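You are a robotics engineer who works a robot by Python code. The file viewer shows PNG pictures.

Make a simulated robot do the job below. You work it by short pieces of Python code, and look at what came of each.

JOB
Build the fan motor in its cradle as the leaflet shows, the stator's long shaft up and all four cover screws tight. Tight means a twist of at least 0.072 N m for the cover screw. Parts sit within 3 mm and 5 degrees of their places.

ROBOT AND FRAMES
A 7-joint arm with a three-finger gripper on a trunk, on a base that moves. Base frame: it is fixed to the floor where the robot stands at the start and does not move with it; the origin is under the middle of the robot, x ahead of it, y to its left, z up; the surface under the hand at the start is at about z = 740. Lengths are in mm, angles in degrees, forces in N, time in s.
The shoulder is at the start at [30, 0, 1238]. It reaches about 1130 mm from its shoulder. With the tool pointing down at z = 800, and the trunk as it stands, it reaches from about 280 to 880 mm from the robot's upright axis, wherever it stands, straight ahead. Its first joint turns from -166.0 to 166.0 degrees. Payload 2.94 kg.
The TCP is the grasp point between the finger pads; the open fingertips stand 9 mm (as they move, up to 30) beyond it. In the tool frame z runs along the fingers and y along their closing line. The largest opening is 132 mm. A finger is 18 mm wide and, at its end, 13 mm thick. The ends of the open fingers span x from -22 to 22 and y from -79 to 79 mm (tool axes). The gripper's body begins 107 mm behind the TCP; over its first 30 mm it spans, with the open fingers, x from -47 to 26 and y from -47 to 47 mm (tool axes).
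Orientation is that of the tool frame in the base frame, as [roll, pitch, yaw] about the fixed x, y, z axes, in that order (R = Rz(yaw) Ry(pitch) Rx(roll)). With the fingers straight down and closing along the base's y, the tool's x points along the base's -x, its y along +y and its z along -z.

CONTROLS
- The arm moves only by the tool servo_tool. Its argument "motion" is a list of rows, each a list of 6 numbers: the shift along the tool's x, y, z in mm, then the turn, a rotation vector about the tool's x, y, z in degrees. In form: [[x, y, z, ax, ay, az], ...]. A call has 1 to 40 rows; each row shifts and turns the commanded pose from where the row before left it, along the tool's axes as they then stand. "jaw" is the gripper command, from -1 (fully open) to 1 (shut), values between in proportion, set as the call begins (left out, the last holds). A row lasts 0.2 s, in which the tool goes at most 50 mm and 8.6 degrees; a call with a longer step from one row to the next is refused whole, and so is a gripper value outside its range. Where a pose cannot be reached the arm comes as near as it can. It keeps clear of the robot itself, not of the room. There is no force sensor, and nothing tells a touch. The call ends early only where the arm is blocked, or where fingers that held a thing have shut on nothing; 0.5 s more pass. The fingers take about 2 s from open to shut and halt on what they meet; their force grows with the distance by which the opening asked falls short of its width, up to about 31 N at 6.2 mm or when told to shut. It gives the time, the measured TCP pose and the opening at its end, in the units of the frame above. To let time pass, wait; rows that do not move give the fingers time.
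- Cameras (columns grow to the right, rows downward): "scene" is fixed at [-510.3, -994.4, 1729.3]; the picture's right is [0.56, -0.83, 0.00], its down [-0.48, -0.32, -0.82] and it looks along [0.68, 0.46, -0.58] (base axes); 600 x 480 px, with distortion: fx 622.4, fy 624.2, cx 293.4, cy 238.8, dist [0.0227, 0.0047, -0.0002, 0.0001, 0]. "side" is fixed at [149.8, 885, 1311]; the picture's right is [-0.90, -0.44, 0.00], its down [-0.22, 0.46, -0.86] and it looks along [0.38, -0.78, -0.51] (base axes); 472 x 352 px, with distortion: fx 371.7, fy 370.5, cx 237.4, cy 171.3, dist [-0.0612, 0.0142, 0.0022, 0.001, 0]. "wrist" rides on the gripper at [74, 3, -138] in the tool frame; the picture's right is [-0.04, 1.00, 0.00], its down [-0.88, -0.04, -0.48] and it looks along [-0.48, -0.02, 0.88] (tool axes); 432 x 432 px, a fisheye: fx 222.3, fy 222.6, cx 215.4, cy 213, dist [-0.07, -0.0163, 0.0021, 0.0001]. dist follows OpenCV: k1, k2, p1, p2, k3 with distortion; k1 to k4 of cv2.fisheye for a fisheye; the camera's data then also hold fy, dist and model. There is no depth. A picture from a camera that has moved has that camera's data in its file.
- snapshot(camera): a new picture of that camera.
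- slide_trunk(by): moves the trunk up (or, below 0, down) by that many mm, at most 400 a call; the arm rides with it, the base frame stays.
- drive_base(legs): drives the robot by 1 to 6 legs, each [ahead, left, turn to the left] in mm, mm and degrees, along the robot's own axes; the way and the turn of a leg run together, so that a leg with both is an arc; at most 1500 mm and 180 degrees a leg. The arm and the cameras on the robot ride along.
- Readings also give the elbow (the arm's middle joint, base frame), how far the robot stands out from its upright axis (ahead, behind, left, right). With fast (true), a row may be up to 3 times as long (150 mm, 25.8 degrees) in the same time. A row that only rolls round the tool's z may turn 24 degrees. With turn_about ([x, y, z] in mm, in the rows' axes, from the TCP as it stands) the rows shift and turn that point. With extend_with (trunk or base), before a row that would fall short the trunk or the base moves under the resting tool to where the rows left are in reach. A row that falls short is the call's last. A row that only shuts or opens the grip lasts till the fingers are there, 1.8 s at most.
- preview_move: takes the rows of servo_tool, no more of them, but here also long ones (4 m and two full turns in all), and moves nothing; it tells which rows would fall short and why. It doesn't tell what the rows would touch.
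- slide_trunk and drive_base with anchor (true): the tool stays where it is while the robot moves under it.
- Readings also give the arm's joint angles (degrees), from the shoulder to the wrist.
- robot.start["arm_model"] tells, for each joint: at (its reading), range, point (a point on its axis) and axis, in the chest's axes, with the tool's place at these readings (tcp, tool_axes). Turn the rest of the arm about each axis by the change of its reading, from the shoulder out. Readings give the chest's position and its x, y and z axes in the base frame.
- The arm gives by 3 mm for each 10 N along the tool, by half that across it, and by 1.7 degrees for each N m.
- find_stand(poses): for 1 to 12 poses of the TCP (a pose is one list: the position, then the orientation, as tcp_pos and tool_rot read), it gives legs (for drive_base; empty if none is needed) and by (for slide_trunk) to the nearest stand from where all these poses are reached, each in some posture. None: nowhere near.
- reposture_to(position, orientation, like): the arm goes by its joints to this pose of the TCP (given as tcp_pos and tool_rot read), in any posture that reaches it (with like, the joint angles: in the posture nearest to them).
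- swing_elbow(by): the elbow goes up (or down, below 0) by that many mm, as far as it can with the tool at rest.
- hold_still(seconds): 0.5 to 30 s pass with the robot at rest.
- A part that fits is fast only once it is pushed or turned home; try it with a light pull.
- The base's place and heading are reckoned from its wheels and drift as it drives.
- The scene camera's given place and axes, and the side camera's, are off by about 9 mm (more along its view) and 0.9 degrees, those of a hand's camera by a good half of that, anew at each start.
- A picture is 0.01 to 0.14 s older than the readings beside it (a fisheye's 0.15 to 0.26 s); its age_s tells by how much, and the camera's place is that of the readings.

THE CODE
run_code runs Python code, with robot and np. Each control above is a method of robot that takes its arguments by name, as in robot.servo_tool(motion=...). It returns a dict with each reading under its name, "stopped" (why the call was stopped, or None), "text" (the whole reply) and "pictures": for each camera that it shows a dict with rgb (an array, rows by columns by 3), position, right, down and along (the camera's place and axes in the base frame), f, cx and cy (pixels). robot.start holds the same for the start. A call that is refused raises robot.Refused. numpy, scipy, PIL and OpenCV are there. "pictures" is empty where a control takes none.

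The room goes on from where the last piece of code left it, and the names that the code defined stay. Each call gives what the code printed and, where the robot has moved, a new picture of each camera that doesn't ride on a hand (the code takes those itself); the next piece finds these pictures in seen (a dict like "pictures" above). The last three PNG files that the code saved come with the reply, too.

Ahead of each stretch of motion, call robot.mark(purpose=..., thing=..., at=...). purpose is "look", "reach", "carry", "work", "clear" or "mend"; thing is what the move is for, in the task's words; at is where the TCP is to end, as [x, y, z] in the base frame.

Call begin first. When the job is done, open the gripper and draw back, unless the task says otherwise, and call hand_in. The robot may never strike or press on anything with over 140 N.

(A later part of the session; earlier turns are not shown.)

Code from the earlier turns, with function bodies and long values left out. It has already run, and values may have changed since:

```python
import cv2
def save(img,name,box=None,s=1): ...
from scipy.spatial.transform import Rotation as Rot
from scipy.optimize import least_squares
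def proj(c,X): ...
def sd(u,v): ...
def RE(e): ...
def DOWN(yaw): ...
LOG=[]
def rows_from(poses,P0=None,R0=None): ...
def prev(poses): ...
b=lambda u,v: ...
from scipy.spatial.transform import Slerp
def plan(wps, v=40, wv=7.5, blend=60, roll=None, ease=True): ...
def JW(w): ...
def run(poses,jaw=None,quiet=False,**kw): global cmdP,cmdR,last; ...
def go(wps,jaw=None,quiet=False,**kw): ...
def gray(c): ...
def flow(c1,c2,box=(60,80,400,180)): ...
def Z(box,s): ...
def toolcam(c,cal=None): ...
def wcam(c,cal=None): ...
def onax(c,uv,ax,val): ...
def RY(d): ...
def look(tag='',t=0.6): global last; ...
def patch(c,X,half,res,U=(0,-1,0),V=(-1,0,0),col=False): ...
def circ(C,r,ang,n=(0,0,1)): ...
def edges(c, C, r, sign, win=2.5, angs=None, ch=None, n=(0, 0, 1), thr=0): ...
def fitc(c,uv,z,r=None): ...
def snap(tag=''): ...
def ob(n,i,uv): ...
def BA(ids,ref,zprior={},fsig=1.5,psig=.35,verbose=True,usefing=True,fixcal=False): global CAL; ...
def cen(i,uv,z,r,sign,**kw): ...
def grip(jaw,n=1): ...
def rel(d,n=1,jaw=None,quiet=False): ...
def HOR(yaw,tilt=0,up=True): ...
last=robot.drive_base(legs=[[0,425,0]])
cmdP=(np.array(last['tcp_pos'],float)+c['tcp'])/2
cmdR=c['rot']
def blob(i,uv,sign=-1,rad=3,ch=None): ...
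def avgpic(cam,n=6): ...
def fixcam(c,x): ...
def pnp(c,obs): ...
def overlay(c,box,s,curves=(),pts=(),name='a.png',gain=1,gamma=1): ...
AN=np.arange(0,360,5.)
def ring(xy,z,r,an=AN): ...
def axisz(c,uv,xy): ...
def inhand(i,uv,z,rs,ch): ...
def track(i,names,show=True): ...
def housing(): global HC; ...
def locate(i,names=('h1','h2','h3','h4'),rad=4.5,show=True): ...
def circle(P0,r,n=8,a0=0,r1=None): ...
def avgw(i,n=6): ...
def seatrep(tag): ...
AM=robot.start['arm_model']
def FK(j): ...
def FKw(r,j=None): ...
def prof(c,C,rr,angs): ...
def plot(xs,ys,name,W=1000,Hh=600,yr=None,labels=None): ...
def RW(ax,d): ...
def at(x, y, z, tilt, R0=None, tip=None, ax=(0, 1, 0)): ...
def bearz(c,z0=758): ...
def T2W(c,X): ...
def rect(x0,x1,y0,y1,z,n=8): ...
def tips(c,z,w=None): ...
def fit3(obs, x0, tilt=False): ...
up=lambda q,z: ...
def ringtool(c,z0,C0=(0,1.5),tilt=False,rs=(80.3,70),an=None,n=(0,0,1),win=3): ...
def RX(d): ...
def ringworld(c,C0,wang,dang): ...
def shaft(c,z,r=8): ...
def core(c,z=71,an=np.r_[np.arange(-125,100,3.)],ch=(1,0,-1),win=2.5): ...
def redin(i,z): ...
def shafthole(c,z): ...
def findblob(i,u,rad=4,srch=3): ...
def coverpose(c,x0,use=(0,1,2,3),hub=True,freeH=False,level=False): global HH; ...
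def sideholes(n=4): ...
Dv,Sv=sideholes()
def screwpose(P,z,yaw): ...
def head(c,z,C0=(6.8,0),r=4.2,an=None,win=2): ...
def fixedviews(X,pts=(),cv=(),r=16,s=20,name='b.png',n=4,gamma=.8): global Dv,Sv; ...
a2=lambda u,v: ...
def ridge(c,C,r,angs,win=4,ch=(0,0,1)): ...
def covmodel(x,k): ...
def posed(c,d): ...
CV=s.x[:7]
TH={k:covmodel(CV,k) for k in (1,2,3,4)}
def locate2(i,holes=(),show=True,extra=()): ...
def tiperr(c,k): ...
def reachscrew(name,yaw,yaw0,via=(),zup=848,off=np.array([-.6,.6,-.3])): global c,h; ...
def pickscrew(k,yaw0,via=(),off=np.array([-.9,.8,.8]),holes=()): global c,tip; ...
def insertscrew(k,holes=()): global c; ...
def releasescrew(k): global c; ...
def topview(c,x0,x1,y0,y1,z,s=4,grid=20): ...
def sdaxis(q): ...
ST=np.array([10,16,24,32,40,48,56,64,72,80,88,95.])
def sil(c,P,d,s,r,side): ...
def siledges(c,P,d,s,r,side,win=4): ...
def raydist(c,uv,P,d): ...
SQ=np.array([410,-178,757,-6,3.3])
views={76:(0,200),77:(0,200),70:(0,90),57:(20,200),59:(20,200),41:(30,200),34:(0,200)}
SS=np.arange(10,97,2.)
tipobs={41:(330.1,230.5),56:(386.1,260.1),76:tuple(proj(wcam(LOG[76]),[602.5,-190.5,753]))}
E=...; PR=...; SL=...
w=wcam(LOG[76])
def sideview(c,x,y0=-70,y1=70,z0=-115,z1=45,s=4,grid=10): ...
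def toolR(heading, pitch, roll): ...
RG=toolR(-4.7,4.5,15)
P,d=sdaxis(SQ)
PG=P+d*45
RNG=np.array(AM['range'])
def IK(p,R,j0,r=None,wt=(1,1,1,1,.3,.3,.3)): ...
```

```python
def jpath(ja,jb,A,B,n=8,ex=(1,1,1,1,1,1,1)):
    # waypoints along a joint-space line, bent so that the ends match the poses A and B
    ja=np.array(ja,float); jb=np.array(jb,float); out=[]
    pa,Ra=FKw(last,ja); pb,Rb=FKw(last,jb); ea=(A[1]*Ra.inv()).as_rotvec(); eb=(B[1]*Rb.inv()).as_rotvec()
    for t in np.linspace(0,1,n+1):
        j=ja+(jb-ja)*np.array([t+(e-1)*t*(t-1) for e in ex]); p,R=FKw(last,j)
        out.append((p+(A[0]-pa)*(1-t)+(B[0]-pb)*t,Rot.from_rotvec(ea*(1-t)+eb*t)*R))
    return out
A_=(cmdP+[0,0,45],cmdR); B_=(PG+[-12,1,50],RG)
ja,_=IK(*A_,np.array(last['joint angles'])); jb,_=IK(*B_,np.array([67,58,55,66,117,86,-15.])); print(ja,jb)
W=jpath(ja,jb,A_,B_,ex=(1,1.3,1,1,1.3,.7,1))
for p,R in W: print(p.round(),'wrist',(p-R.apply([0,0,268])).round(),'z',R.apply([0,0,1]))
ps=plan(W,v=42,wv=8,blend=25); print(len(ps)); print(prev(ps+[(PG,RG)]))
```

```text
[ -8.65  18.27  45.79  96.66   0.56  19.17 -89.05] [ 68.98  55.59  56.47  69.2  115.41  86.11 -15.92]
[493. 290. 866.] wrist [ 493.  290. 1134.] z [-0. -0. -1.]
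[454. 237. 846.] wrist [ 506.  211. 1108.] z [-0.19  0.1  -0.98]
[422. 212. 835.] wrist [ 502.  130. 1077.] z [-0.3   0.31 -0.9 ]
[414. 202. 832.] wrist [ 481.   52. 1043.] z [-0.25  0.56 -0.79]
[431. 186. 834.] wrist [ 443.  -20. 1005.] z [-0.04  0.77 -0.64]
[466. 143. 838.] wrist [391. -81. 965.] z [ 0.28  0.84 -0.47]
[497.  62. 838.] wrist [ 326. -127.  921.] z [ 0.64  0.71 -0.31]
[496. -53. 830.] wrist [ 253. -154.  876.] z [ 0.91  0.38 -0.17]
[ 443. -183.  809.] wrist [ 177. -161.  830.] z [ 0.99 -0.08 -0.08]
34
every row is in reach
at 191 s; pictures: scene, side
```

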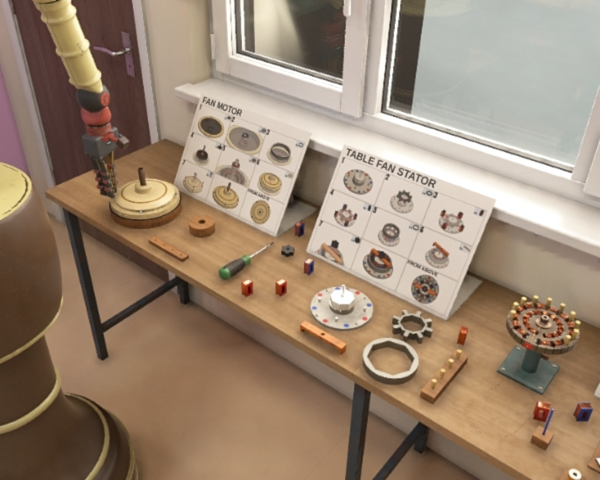

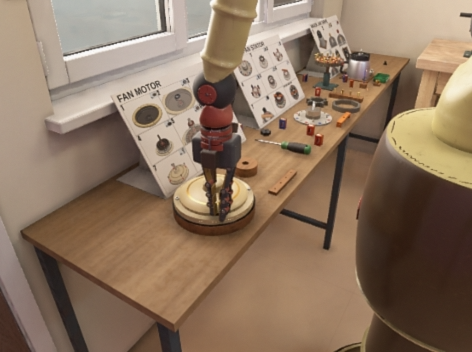

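```python
xs=[cmdP[0],465,445,435,435,445,455,455,B_[0][0]]; ys=[cmdP[1],245,210,180,140,90,15,-80,B_[0][1]]; zs=[cmdP[2]+40,872,880,880,880,875,865,848,B_[0][2]]
W2=[(np.array(p,float),R) for p,(_,R) in zip(zip(xs,ys,zs),W)]
ps=plan(W2,v=42,wv=8,blend=25); t_=prev(ps+[(PG,RG)]); print(len(ps),t_)
if t_.startswith('every'):
    robot.mark(purpose='clear',thing='cover screw',at=list(W2[0][0]))
    go(W2[:1],v=22)
    c=snap('lifted from s4')
    robot.mark(purpose='reach',thing='screwdriver',at=list(B_[0]))
    go(W2[1:],v=42,wv=8,blend=40,jaw=JW(48))
    c=look('over handle',.5); avgw(c['id'],4); w=wcam(c); P,d=sdaxis(SQ)
    overlay(w,(0,0,432,432),2.5,[sil(w,P,d,ST,PR,1),sil(w,P,d,ST,PR,-1),P+np.outer([0,105,130,160,SL],d)],name='a.png'); print(last['text'])
```

```text
34 every row is in reach
t 192.2 n 2 tcp [491.3, 290.7, 862.1] [180.0, 0.0, -83.2] err [-1.8   1.15  0.72] [-0.  0. -0.] w 13.6 j [-9.1, 18.5, 45.6, 97.2, 0.5, 18.5, -88.5]  
snap 82 lifted from s4 [490.98 290.4  862.24] [179.96   0.11 -83.34] read ([491.3, 290.7, 862.1], [180.0, 0.0, -83.2]) w 13.6
t 199.9 n 33 tcp [441.8, -181.9, 810.3] [107.4, -74.2, 68.8] err [-0.99  0.69  1.5 ] [-0.1   0.18  0.29] w 47.5 j [68.9, 62.2, 42.6, 81.0, 115.5, 88.0, -20.5]  
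snap 83 over handle [ 442.05 -181.5   809.07] [107.19 -74.35  68.96] read ([441.5, -181.8, 810.3], [107.3, -74.3, 68.8]) w 47.5
t: 200.4
tcp_pos: [441.5, -181.8, 810.3]
tool_rot: [107.3, -74.3, 68.8]
gripper_width: 47.5
joint angles: [68.9, 62.2, 42.6, 81.0, 115.4, 88.0, -20.5]
elbow: [175.2, -159.3, 1249.3]
trunk travel left (down, up): [-302.0, 238.0]
robot x, y, heading: [1.7, 219.1, -0.5]
stands out: [475.0, 270.0, 270.0, 474.0]
chest position: [3.4, 214.9, 1241.2]
chest axes: [[1.0, -0.0066, -0.0026], [0.0066, 1.0, 0.0034], [0.0025, -0.0034, 1.0]]
at 200 s; pictures: scene, side, a.png
```

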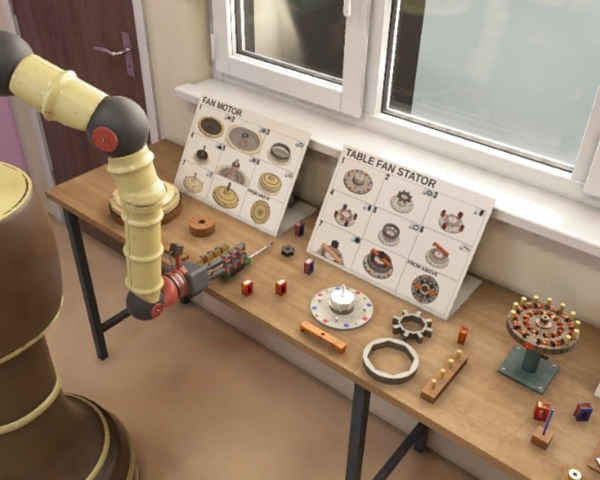

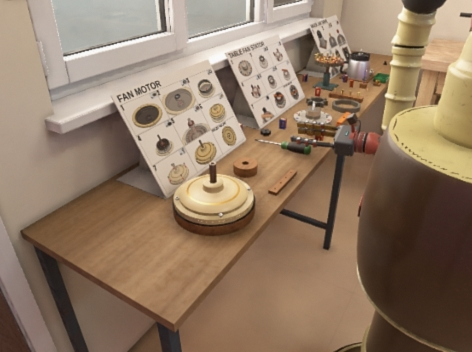

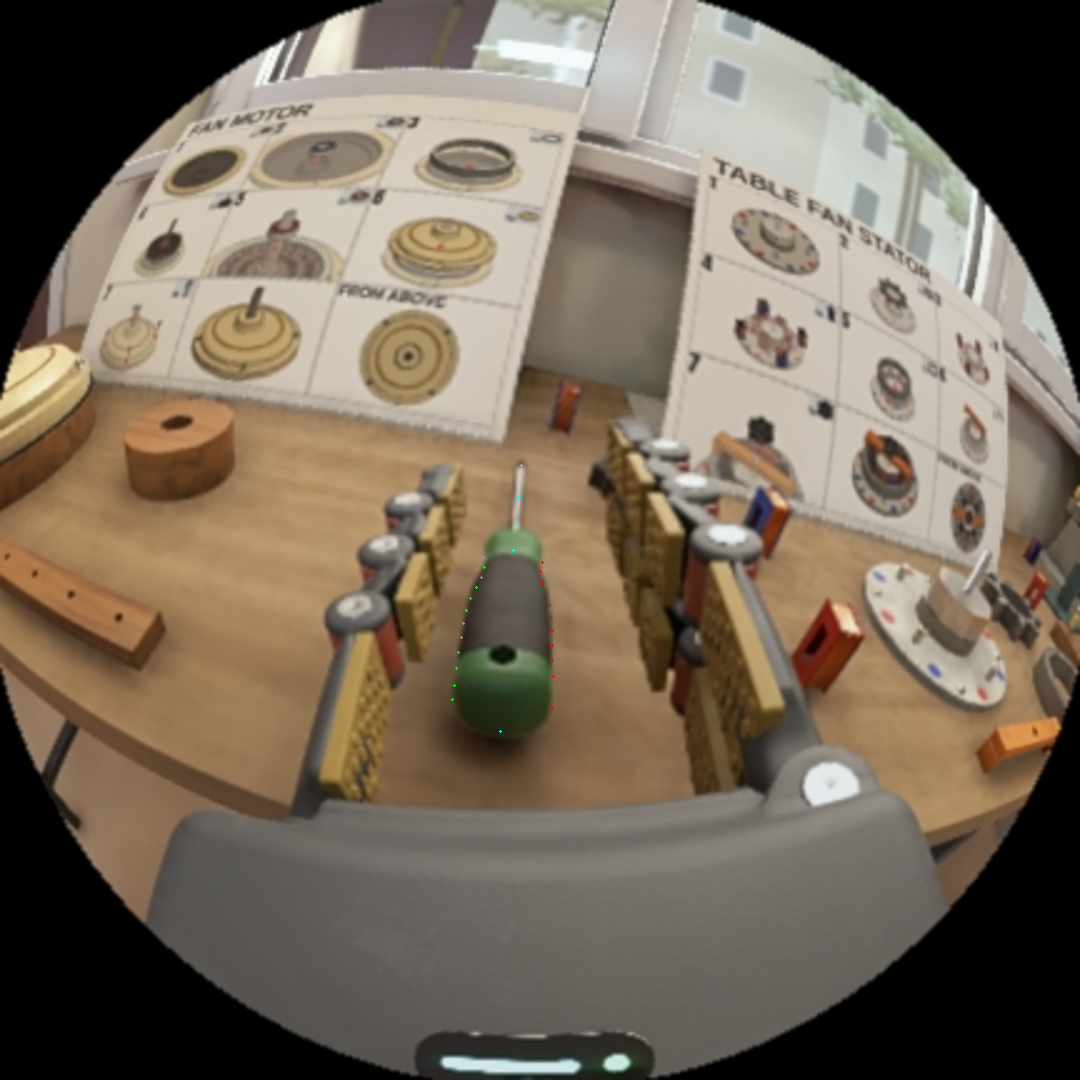

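```python
def sdres(c,P,d,SS=np.arange(10,70,2.)):
    out=[]
    for side in (1,-1):
        m,ok=siledges(c,P,d,SS,np.interp(SS,ST,PR),side,win=3); a,s=raydist(c,m[ok],P,d); out.append(np.median(np.abs(a)-np.interp(s,ST,PR)))
    return np.array(out)
print(sdres(w,P,d))
G=np.array([455.5,-183.4,758.3])
robot.mark(purpose='reach',thing='screwdriver',at=list(G))
go([(G+[-1,0,10],RG),(G,RG)],v=[18,5],blend=8)
c=look('round handle',.5); avgw(c['id'],4); w=wcam(c); print(sdres(w,P,d))
overlay(w,(0,0,432,432),2.5,[sil(w,P,d,ST,PR,1),sil(w,P,d,ST,PR,-1),P+np.outer([0,105,130,160,SL],d),T2W(c,np.outer([-45,0,60,100,160],[0,0,1]))],name='a.png')
print('sd in tool',c['rot'].inv().apply(P+np.outer([0,45,SL],d)-c['tcp']))
print('low pts',T2W(c,[[-22,16,30],[-22,24,30],[-9,-34,30],[-9,-42,0],[-22,16,-48],[-47,-47,-107],[-47,47,-107]]))
fixedviews(G,r=30,s=11)
```

```text
[ 0.   -0.45]
t 202.0 n 6 tcp [454.5, -181.5, 759.7] [107.3, -74.4, 69.0] err [-1.   1.9  1.4] [0.08 0.08 0.39] w 47.5 j [67.3, 69.9, 41.2, 74.0, 117.0, 87.9, -19.8]  
snap 84 round handle [ 455.85 -183.18  759.93] [107.55 -74.3   68.55] read ([454.6, -181.4, 759.6], [107.4, -74.4, 68.9]) w 47.5
[-1.05  1.05]
sd in tool [[ -8.07  -1.79 -45.44]
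 [ -6.88  -1.34  -0.46]
 [ -2.64   0.25 158.84]]
low pts [[ 482.6  -206.51  740.43]
 [ 482.16 -214.23  742.49]
 [ 486.64 -155.01  740.04]
 [ 457.27 -144.94  740.42]
 [ 405.1  -200.39  746.79]
 [ 347.48 -141.29  711.28]
 [ 342.3  -231.95  735.54]]
at 203 s; pictures: scene, side, a.png, b.png
```

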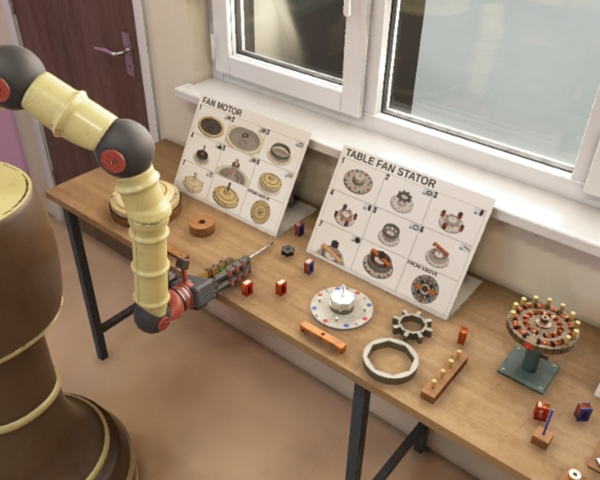

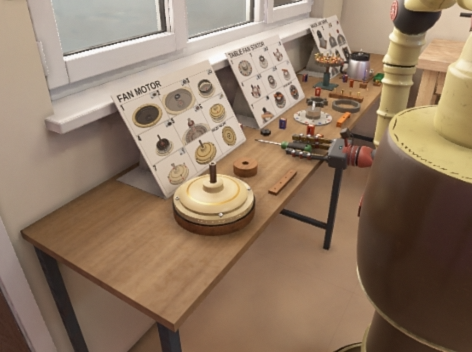

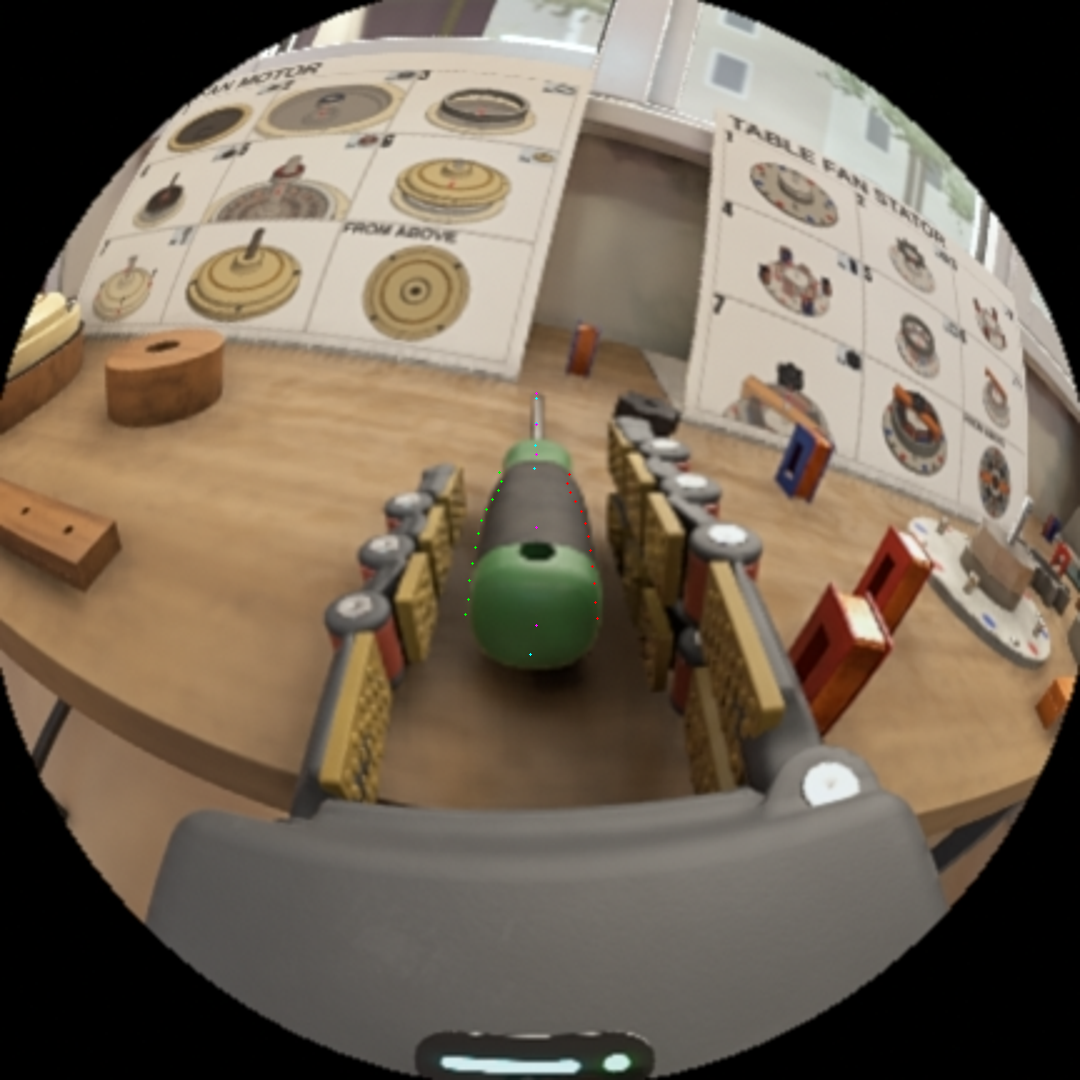

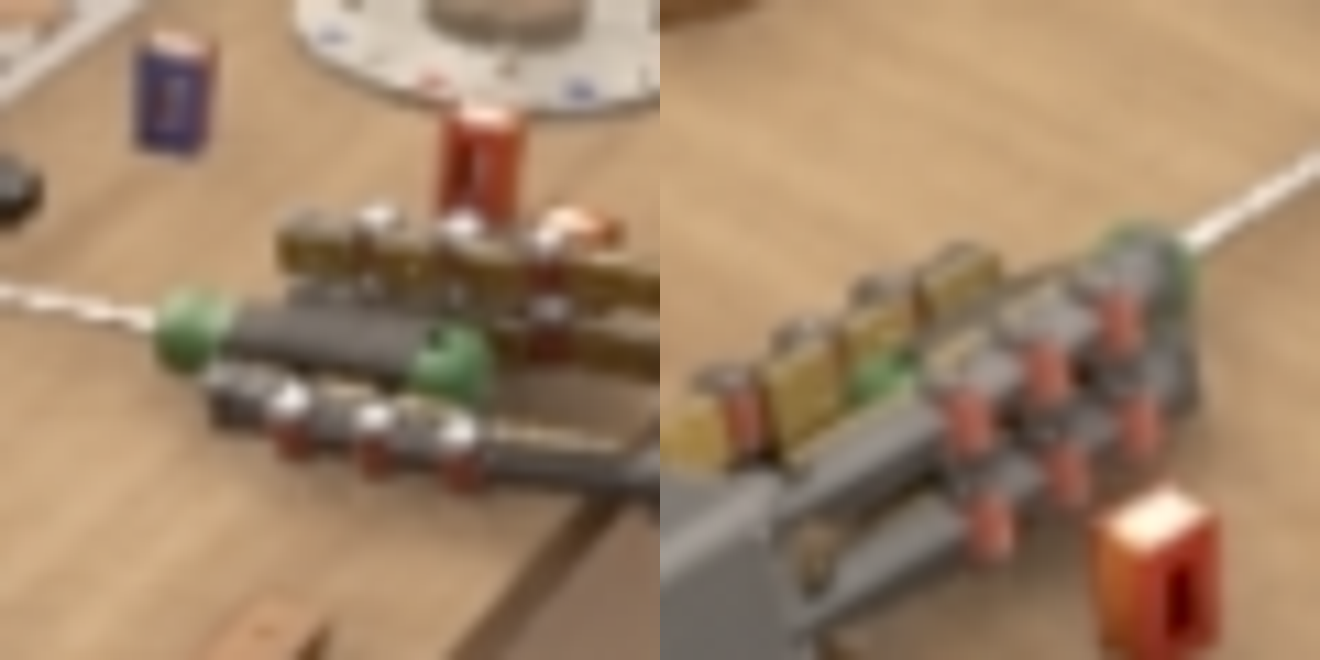

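```python
G=G+[0,0,-2]
robot.mark(purpose='reach',thing='screwdriver',at=list(G))
run([(G,RG)]*4,jaw=1)
c=look('handle gripped',.5); avgw(c['id'],4); w=wcam(c); print(sdres(w,P,d))
overlay(w,(110,120,330,340),5,[sil(w,P,d,ST,PR,1),sil(w,P,d,ST,PR,-1),P+np.outer([0,105,130,160,SL],d),T2W(c,np.outer([-45,0,60,100,160],[0,0,1]))],name='a.png')
print('sd in tool',c['rot'].inv().apply(P+np.outer([0,45,SL],d)-c['tcp']))
fixedviews(G,r=30,s=11)
```

```text
t 203.6 n 4 tcp [455.6, -183.7, 759.6] [106.6, -74.5, 69.1] err [ 0.1 -0.3  3.3] [ 0.11 -0.13 -0.18] w 31.3 j [67.1, 70.2, 41.2, 73.7, 117.6, 88.1, -19.6]  
snap 85 handle gripped [ 454.31 -183.4   758.7 ] [106.91 -74.51  68.77] read ([455.6, -183.8, 759.5], [106.7, -74.3, 68.9]) w 31.3
[-0.6   2.25]
sd in tool [[ -6.6   -1.41 -44.05]
 [ -5.5   -1.31   0.93]
 [ -1.59  -0.92 160.25]]
at 204 s; pictures: scene, side, a.png, b.png
```

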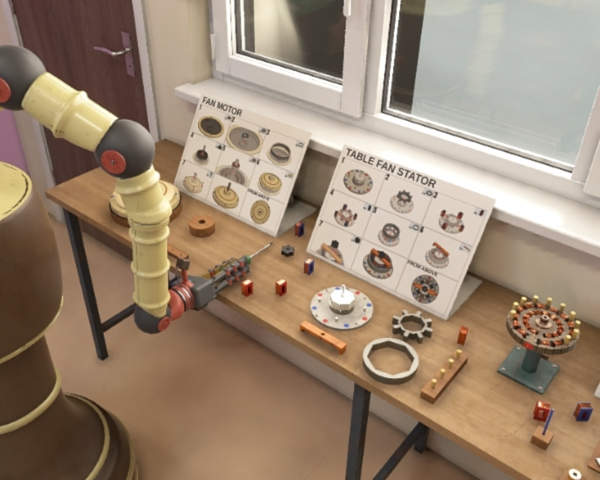

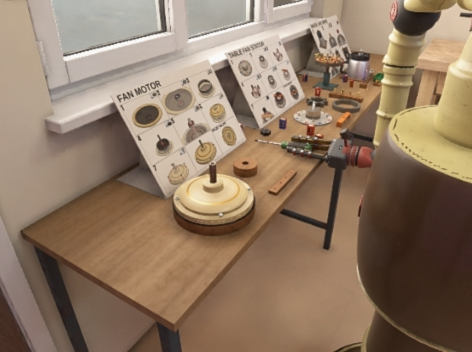

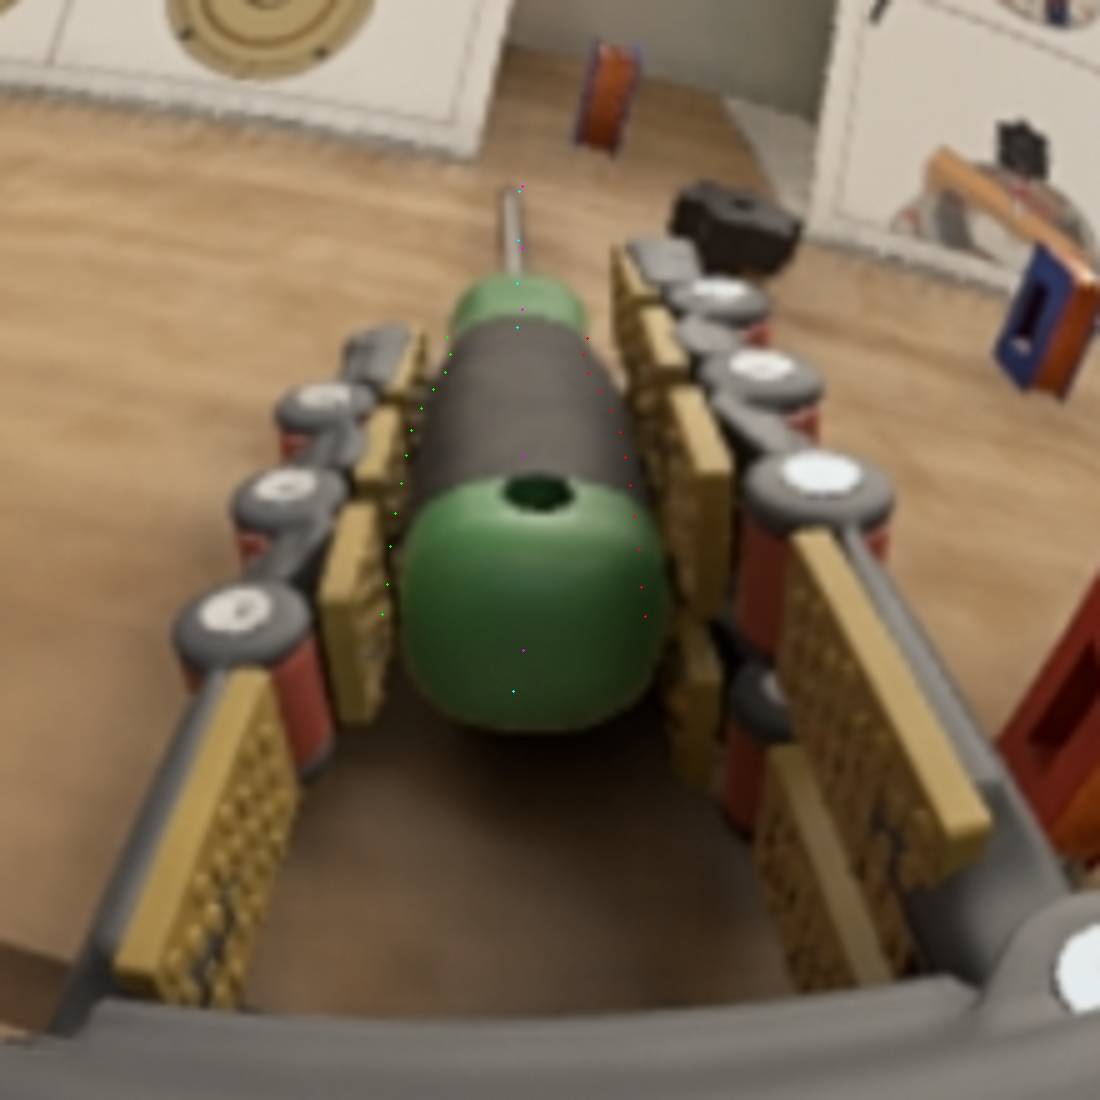

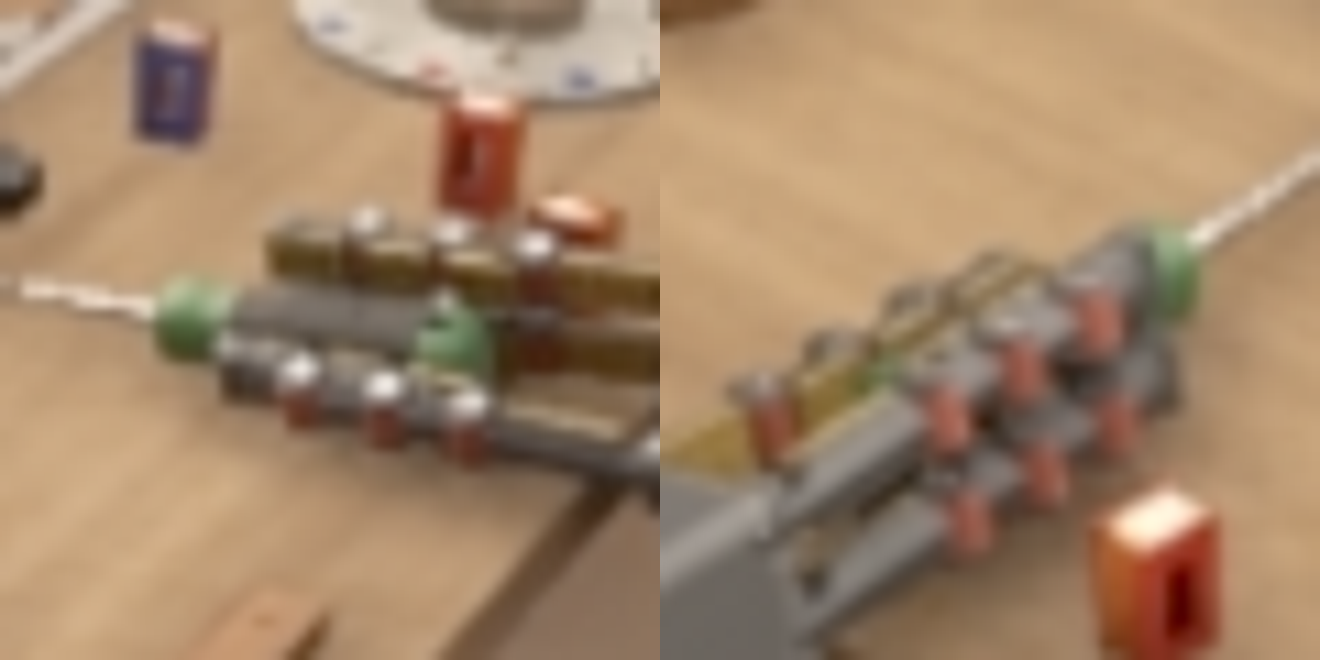

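```python
TIP=np.array([-1.5,-2.8,160.]); GP=G.copy()
def tipP(X,R): return (np.array(X,float)-R.apply(TIP),R)
R1=DOWN(-28); sl_=Slerp([0,1],Rot.concatenate([RG,R1]))
def lean(a): return Rot.from_euler('x',a,degrees=True)
t0=G+RG.apply(TIP)
WS=[(G+[-3,0,45],RG),tipP([585,-150,825],lean(10)*sl_(.25)),tipP([550,-70,840],lean(14)*sl_(.5)),tipP([510,40,840],lean(12)*sl_(.75)),tipP([TH[1][0],TH[1][1],830],R1),tipP([TH[1][0],TH[1][1],808],R1)]
ps=plan(WS,v=[25,40,40,40,35,15],wv=6.5,blend=[25,60,60,60,12]); j=np.array(last['joint angles'])
for p,R in ps:
    j,e=IK(p,R,j); print(p.round(),'tip',(p+R.apply(TIP)).round(),'wr',(p-R.apply([0,0,268])).round(),j.round(),round(e,1))
print(len(ps),prev(ps))
```

```text
[ 455. -183.  768.] tip [ 614. -194.  753.] wr [ 188. -162.  789.] [ 67.  69.  41.  74. 118.  88. -19.] 0.0
[ 453. -183.  792.] tip [ 612. -193.  777.] wr [ 187. -161.  813.] [ 67.  66.  42.  78. 118.  88. -20.] 0.0
[ 451. -177.  813.] tip [ 610. -189.  795.] wr [ 186. -154.  839.] [ 67.  61.  43.  82. 118.  87. -19.] 0.0
[ 450. -171.  828.] tip [ 606. -184.  796.] wr [ 188. -145.  876.] [ 66.  56.  43.  87. 120.  83. -16.] 0.0
[ 448. -161.  849.] tip [ 601. -175.  805.] wr [ 191. -133.  920.] [ 65.  49.  44.  93. 122.  78. -12.] 0.0
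[ 446. -151.  869.] tip [ 595. -165.  812.] wr [ 196. -123.  962.] [ 64.  43.  44.  99. 124.  73.  -8.] 0.0
[ 445. -140.  888.] tip [ 589. -152.  819.] wr [ 204. -113. 1002.] [ 62.  37.  43. 104. 125.  67.  -3.] 0.0
[ 444. -126.  907.] tip [ 581. -137.  824.] wr [ 214. -103. 1043.] [ 60.  31.  42. 108. 127.  61.   2.] 0.0
[ 444. -111.  924.] tip [ 573. -118.  829.] wr [ 228.  -93. 1082.] [ 57.  26.  41. 112. 127.  53.   8.] 0.0
[444. -94. 939.] tip [564. -98. 833.] wr [ 244.  -82. 1117.] [ 54.  21.  39. 115. 126.  46.  16.] 0.0
[445. -75. 952.] tip [554. -75. 835.] wr [ 262.  -71. 1148.] [ 51.  17.  37. 117. 123.  38.  25.] 0.0
[447. -53. 964.] tip [544. -49. 837.] wr [ 284.  -55. 1177.] [ 47.  14.  36. 119. 119.  31.  35.] 0.0
[449. -28. 974.] tip [533. -21. 838.] wr [ 309.  -34. 1202.] [ 42.  11.  34. 121. 112.  23.  49.] 0.0
[453.   1. 981.] tip [522.  12. 837.] wr [ 336.  -11. 1222.] [ 36.  10.  31. 121.  97.  17.  70.] 0.0
[457.  31. 986.] tip [511.  46. 837.] wr [ 365.   13. 1237.] [ 31.  11.  27. 122.  72.  14. 101.] 0.0
[462.  64. 989.] tip [502.  75. 835.] wr [ 395.   52. 1248.] [ 24.  12.  24. 122.  41.  12. 140.] 0.0
[468.  97. 990.] tip [493. 104. 832.] wr [ 426.   90. 1254.] [ 17.  17.  16. 125.  17.  15. 172.] 0.0
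[474. 130. 990.] tip [485. 135. 830.] wr [ 457.  127. 1257.] [ 15.  32. -10. 138.  20.  16. 172.] 16.9
[478. 149. 988.] tip [478. 152. 828.] wr [ 478.  149. 1256.] [ 13.  34. -11. 137.  22.  18. 172.] 29.1
[479. 153. 975.] tip [479. 156. 815.] wr [ 479.  153. 1243.] [ 12.  35. -11. 137.  23.  17. 172.] 27.6
[479. 153. 968.] tip [479. 156. 808.] wr [ 479.  153. 1236.] [ 12.  36. -11. 137.  23.  16. 172.] 26.6
21 would fall short: row 18, 19 (row 18: joint 7 at its end (1 is at the shoulder); short by 23.0 mm and 5.0 degrees; another posture of the arm reaches the last pose; with extend_with the robot looks for a place from which the rows are in reach)
at 204 s; pictures: scene, side
```

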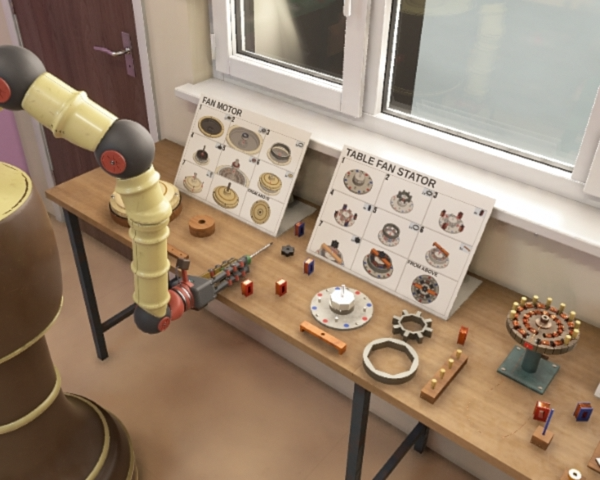

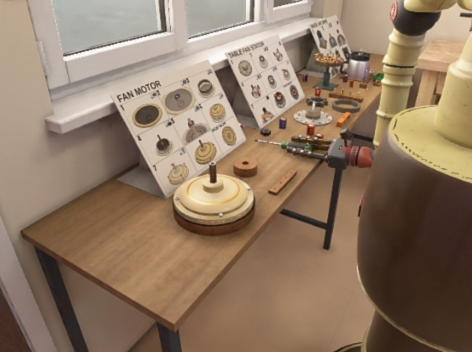

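```python
def RZ(a): return Rot.from_euler('z',a,degrees=True)
def ori(t): return lean(16*np.sin(np.pi*t))*sl_(t)*RZ(-180*t**1.3)
tp=np.array([[612,-193,790],[585,-150,825],[550,-70,840],[510,40,840],[TH[1][0],TH[1][1],830]])
WS=[(G+[-3,0,45],RG)]+[tipP([np.interp(t,np.linspace(0,1,5),tp[:,k]) for k in range(3)],ori(t)) for t in np.arange(1,9)/8]+[tipP([TH[1][0],TH[1][1],806],ori(1))]
ps=plan(WS,v=[22]+[40]*8+[15],wv=8.3,blend=[25]+[60]*7+[12]); j=np.array(last['joint angles'])
for p,R in ps[::3]:
    j,e=IK(p,R,j); print(p.round(),'tip',(p+R.apply(TIP)).round(),j.round(),round(e,1))
t_=prev(ps); print(len(ps),t_)
if t_.startswith('every'):
    robot.mark(purpose='carry',thing='screwdriver',at=list(WS[-1][0]))
    run(ps); CARRY=ps
    c=look('driver over 1',.6); avgw(c['id'],6); locate2(c['id']); w=wcam(c)
    overlay(w,(0,0,432,432),2.5,[ring(CV[:2],CV[5],CV[4],AN[::3])],[T2W(c,TIP)],name='a.png')
    u=proj(w,T2W(c,TIP)).astype(int); overlay(w,(u[0]-25,u[1]-25,u[0]+25,u[1]+25),16,[ring(TH[1],CV[2]+7,4.3,AN[::6]),T2W(c,[TIP,[0,0,160]])],name='c.png',gamma=.8)
    fixedviews(T2W(c,TIP),[T2W(c,TIP),np.array(TH[1])+[0,0,7]],r=20,s=16)
```

```text
[ 455. -183.  767.] tip [ 614. -194.  752.] [ 67.  69.  41.  74. 118.  88. -19.] 0.0
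[ 447. -160.  847.] tip [ 601. -174.  805.] [ 65.  50.  43.  93. 122.  79. -23.] 0.0
[ 444. -123.  916.] tip [ 577. -130.  828.] [ 60.  30.  41. 110. 124.  58. -32.] 0.0
[446. -83. 953.] tip [556. -81. 837.] [ 53.  18.  37. 116. 118.  40. -38.] 0.0
[450. -36. 974.] tip [535. -28. 840.] [ 44.  12.  34. 119. 107.  26. -40.] 0.0
[455.  16. 987.] tip [516.  25. 839.] [ 34.   9.  31. 121.  84.  16. -30.] 0.0
[463.  71. 992.] tip [500.  77. 836.] [ 23.  10.  27. 120.  38.  14.   4.] 0.0
[473. 127. 991.] tip [486. 128. 832.] [ 13.  12.  26. 117.   7.  21.  21.] 0.0
[479. 159. 973.] tip [479. 156. 813.] [  7.  16.  26. 113.  -0.  25.  21.] 0.0
26 every row is in reach
t 210.2 n 26 tcp [478.6, 161.0, 967.3] [179.9, -0.1, 151.7] err [0.06 1.68 1.3 ] [ 0.14  0.04 -0.3 ] w 31.3 j [7.2, 30.4, -1.9, 130.1, 0.5, 21.2, 20.1]  
snap 86 driver over 1 [476.54 160.74 968.13] [179.82  -0.05 151.72] read ([478.5, 161.0, 967.5], [179.9, 0.0, 151.7]) w 31.3
loc 86 [477.75 160.91 968.64] corr [ 0.22  0.04  0.83  0.01 -0.03 -0.  ] -cmd [-0.8   1.59  2.64] n 79 res 0.06
at 211 s; pictures: scene, side, a.png, c.png, b.png
```

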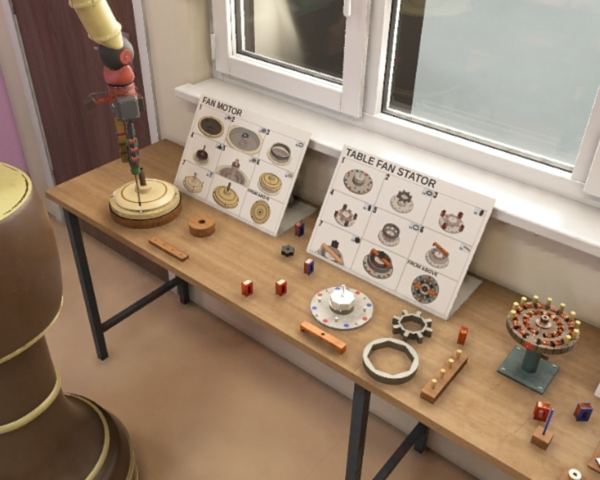

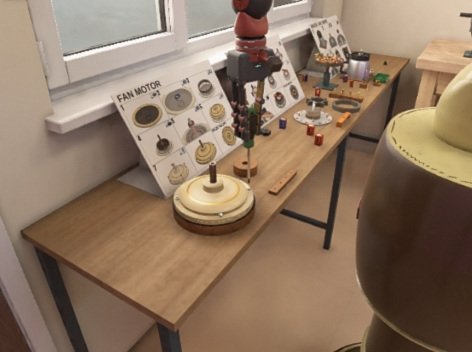

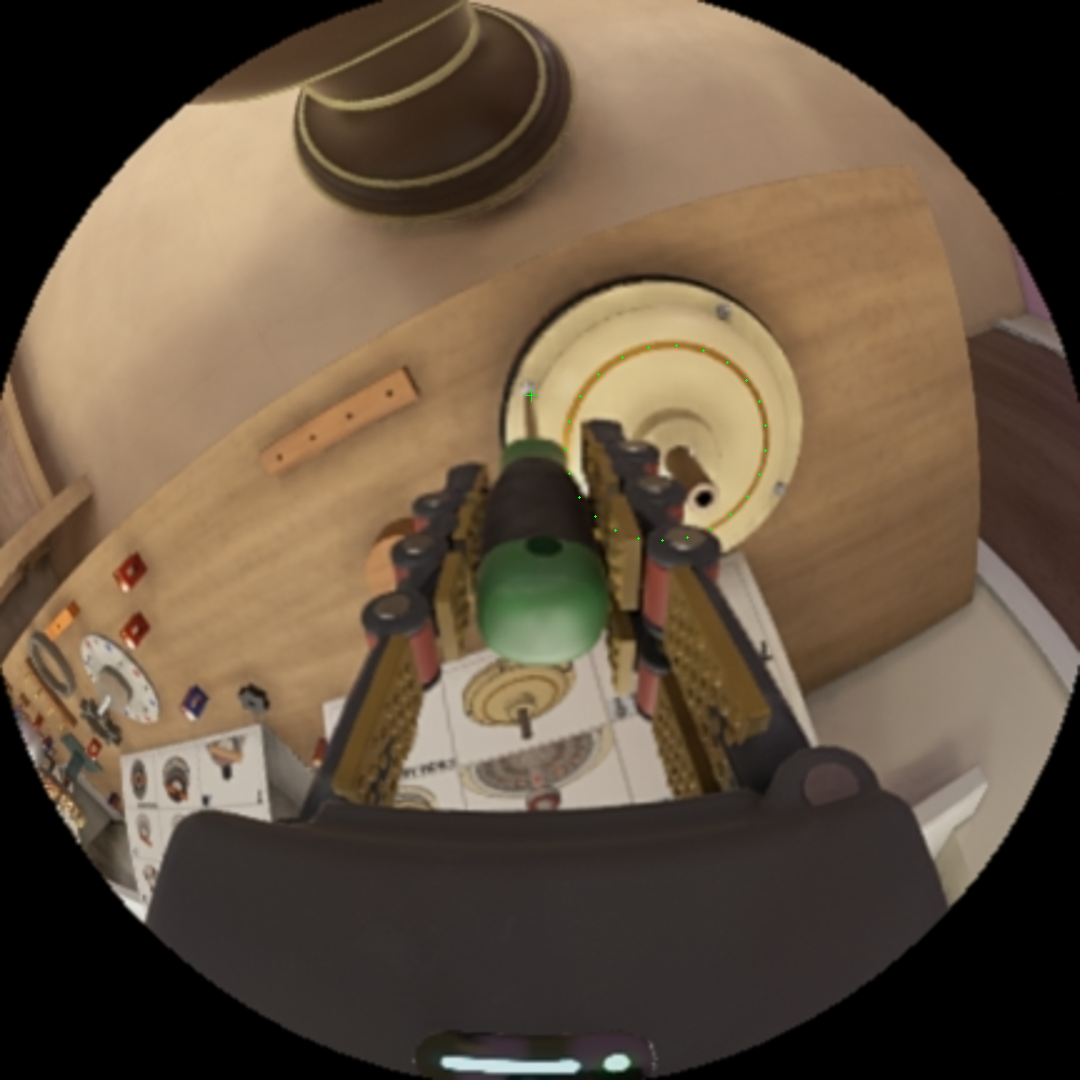

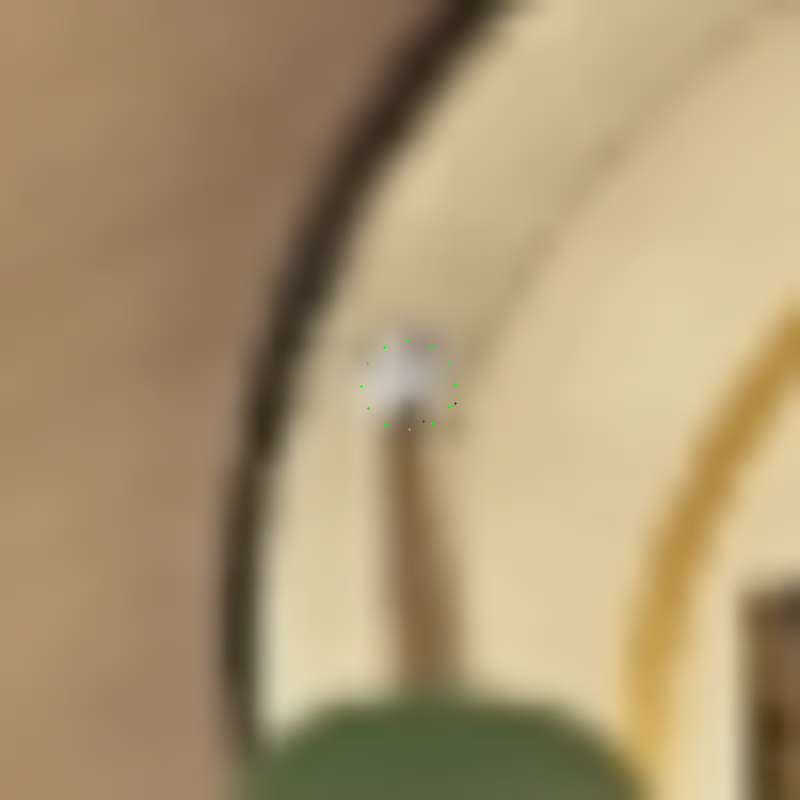

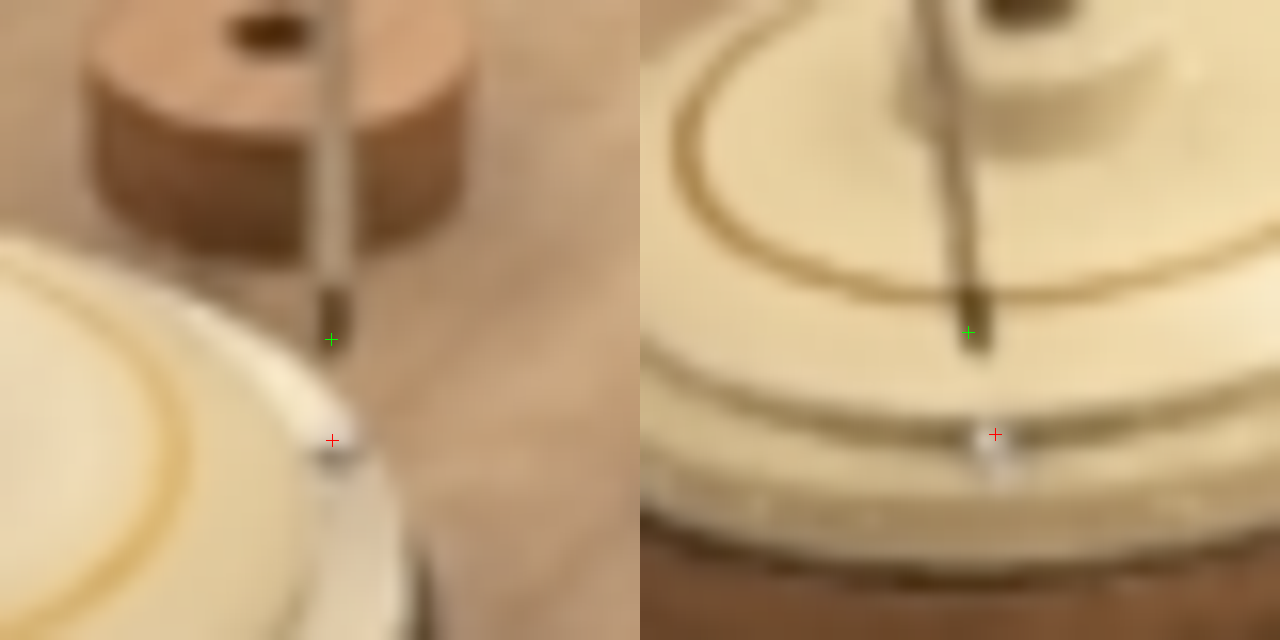

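```python
c['D'],c['S']=Dv,Sv
TIP=np.array([-0.7,-4.3,163.5])
print('tip now',T2W(c,TIP),'cmd tip',cmdP+cmdR.apply(TIP))
OFF=T2W(c,TIP)-(cmdP+cmdR.apply(TIP)); print(OFF)
def cmdtip(): return cmdP+cmdR.apply(TIP)
def spin(ang,X1=None,step=22.,X0=None,R0=None,ease=True):
    X0=cmdtip() if X0 is None else np.array(X0,float); X1=X0 if X1 is None else np.array(X1,float); R0=cmdR if R0 is None else R0
    n=int(np.ceil(abs(ang)/step+(1 if ease else 0))); wt=np.ones(n)
    if ease: wt[0]=wt[-1]=.5
    return [tipP(X0+(X1-X0)*t,R0*RZ(ang*t)) for t in np.cumsum(wt)/wt.sum()]
X=np.array([TH[1][0],TH[1][1],797])-OFF
ps=spin(-180,X)
robot.mark(purpose='reach',thing='cover screw',at=list(ps[-1][0]))
run(ps,fast=True)
def view(k,tag,t=.5,n=6):
    global c,w
    c=look(tag,t) if t else snap(tag); avgw(c['id'],n); locate2(c['id']); w=wcam(c)
    u=proj(w,T2W(c,TIP)).astype(int); overlay(w,(u[0]-20,u[1]-18,u[0]+20,u[1]+22),16,[ring(TH[k],CV[2]+7,4.3,AN[::6]),T2W(c,[TIP,[0,0,TIP[2]]])],name='c.png',gamma=.8)
    fixedviews(np.array(TH[k])+[0,0,15],[T2W(c,TIP),np.array(TH[k])+[0,0,7]],r=13,s=24,n=n); c['D'],c['S']=Dv,Sv
    print('tip-hole',T2W(c,TIP)-TH[k],'tip-cmd',T2W(c,TIP)-cmdtip(),'cmdtip-hole',cmdtip()-TH[k])
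view(1,'wound back')
```

```text
tip now [476.51 157.34 805.13] cmd tip [477.14 155.2  802.5 ]
[-0.63  2.14  2.63]
t 213.4 n 10 tcp [477.2, 150.8, 959.1] [179.8, 0.2, -27.9] err [-0.58  0.92  1.23] [-0.08  0.27  0.1 ] w 31.3 j [8.3, 28.4, 4.0, 126.8, 0.0, 20.8, -160.9]  
snap 87 wound back [478.3  150.04 958.98] [179.89   0.22 -28.03] read ([477.5, 150.2, 958.6], [179.8, 0.3, -28.0]) w 31.3
loc 87 [477.6  149.58 959.3 ] corr [-0.3  -0.54  0.51 -0.01  0.   -0.  ] -cmd [-0.18 -0.3   1.43] n 109 res 0.05
tip-hole [-0.26 -2.47 14.62] tip-cmd [-0.89 -0.33  1.43] cmdtip-hole [ 0.63 -2.14 13.19]
at 214 s; pictures: scene, side, c.png, b.png
```

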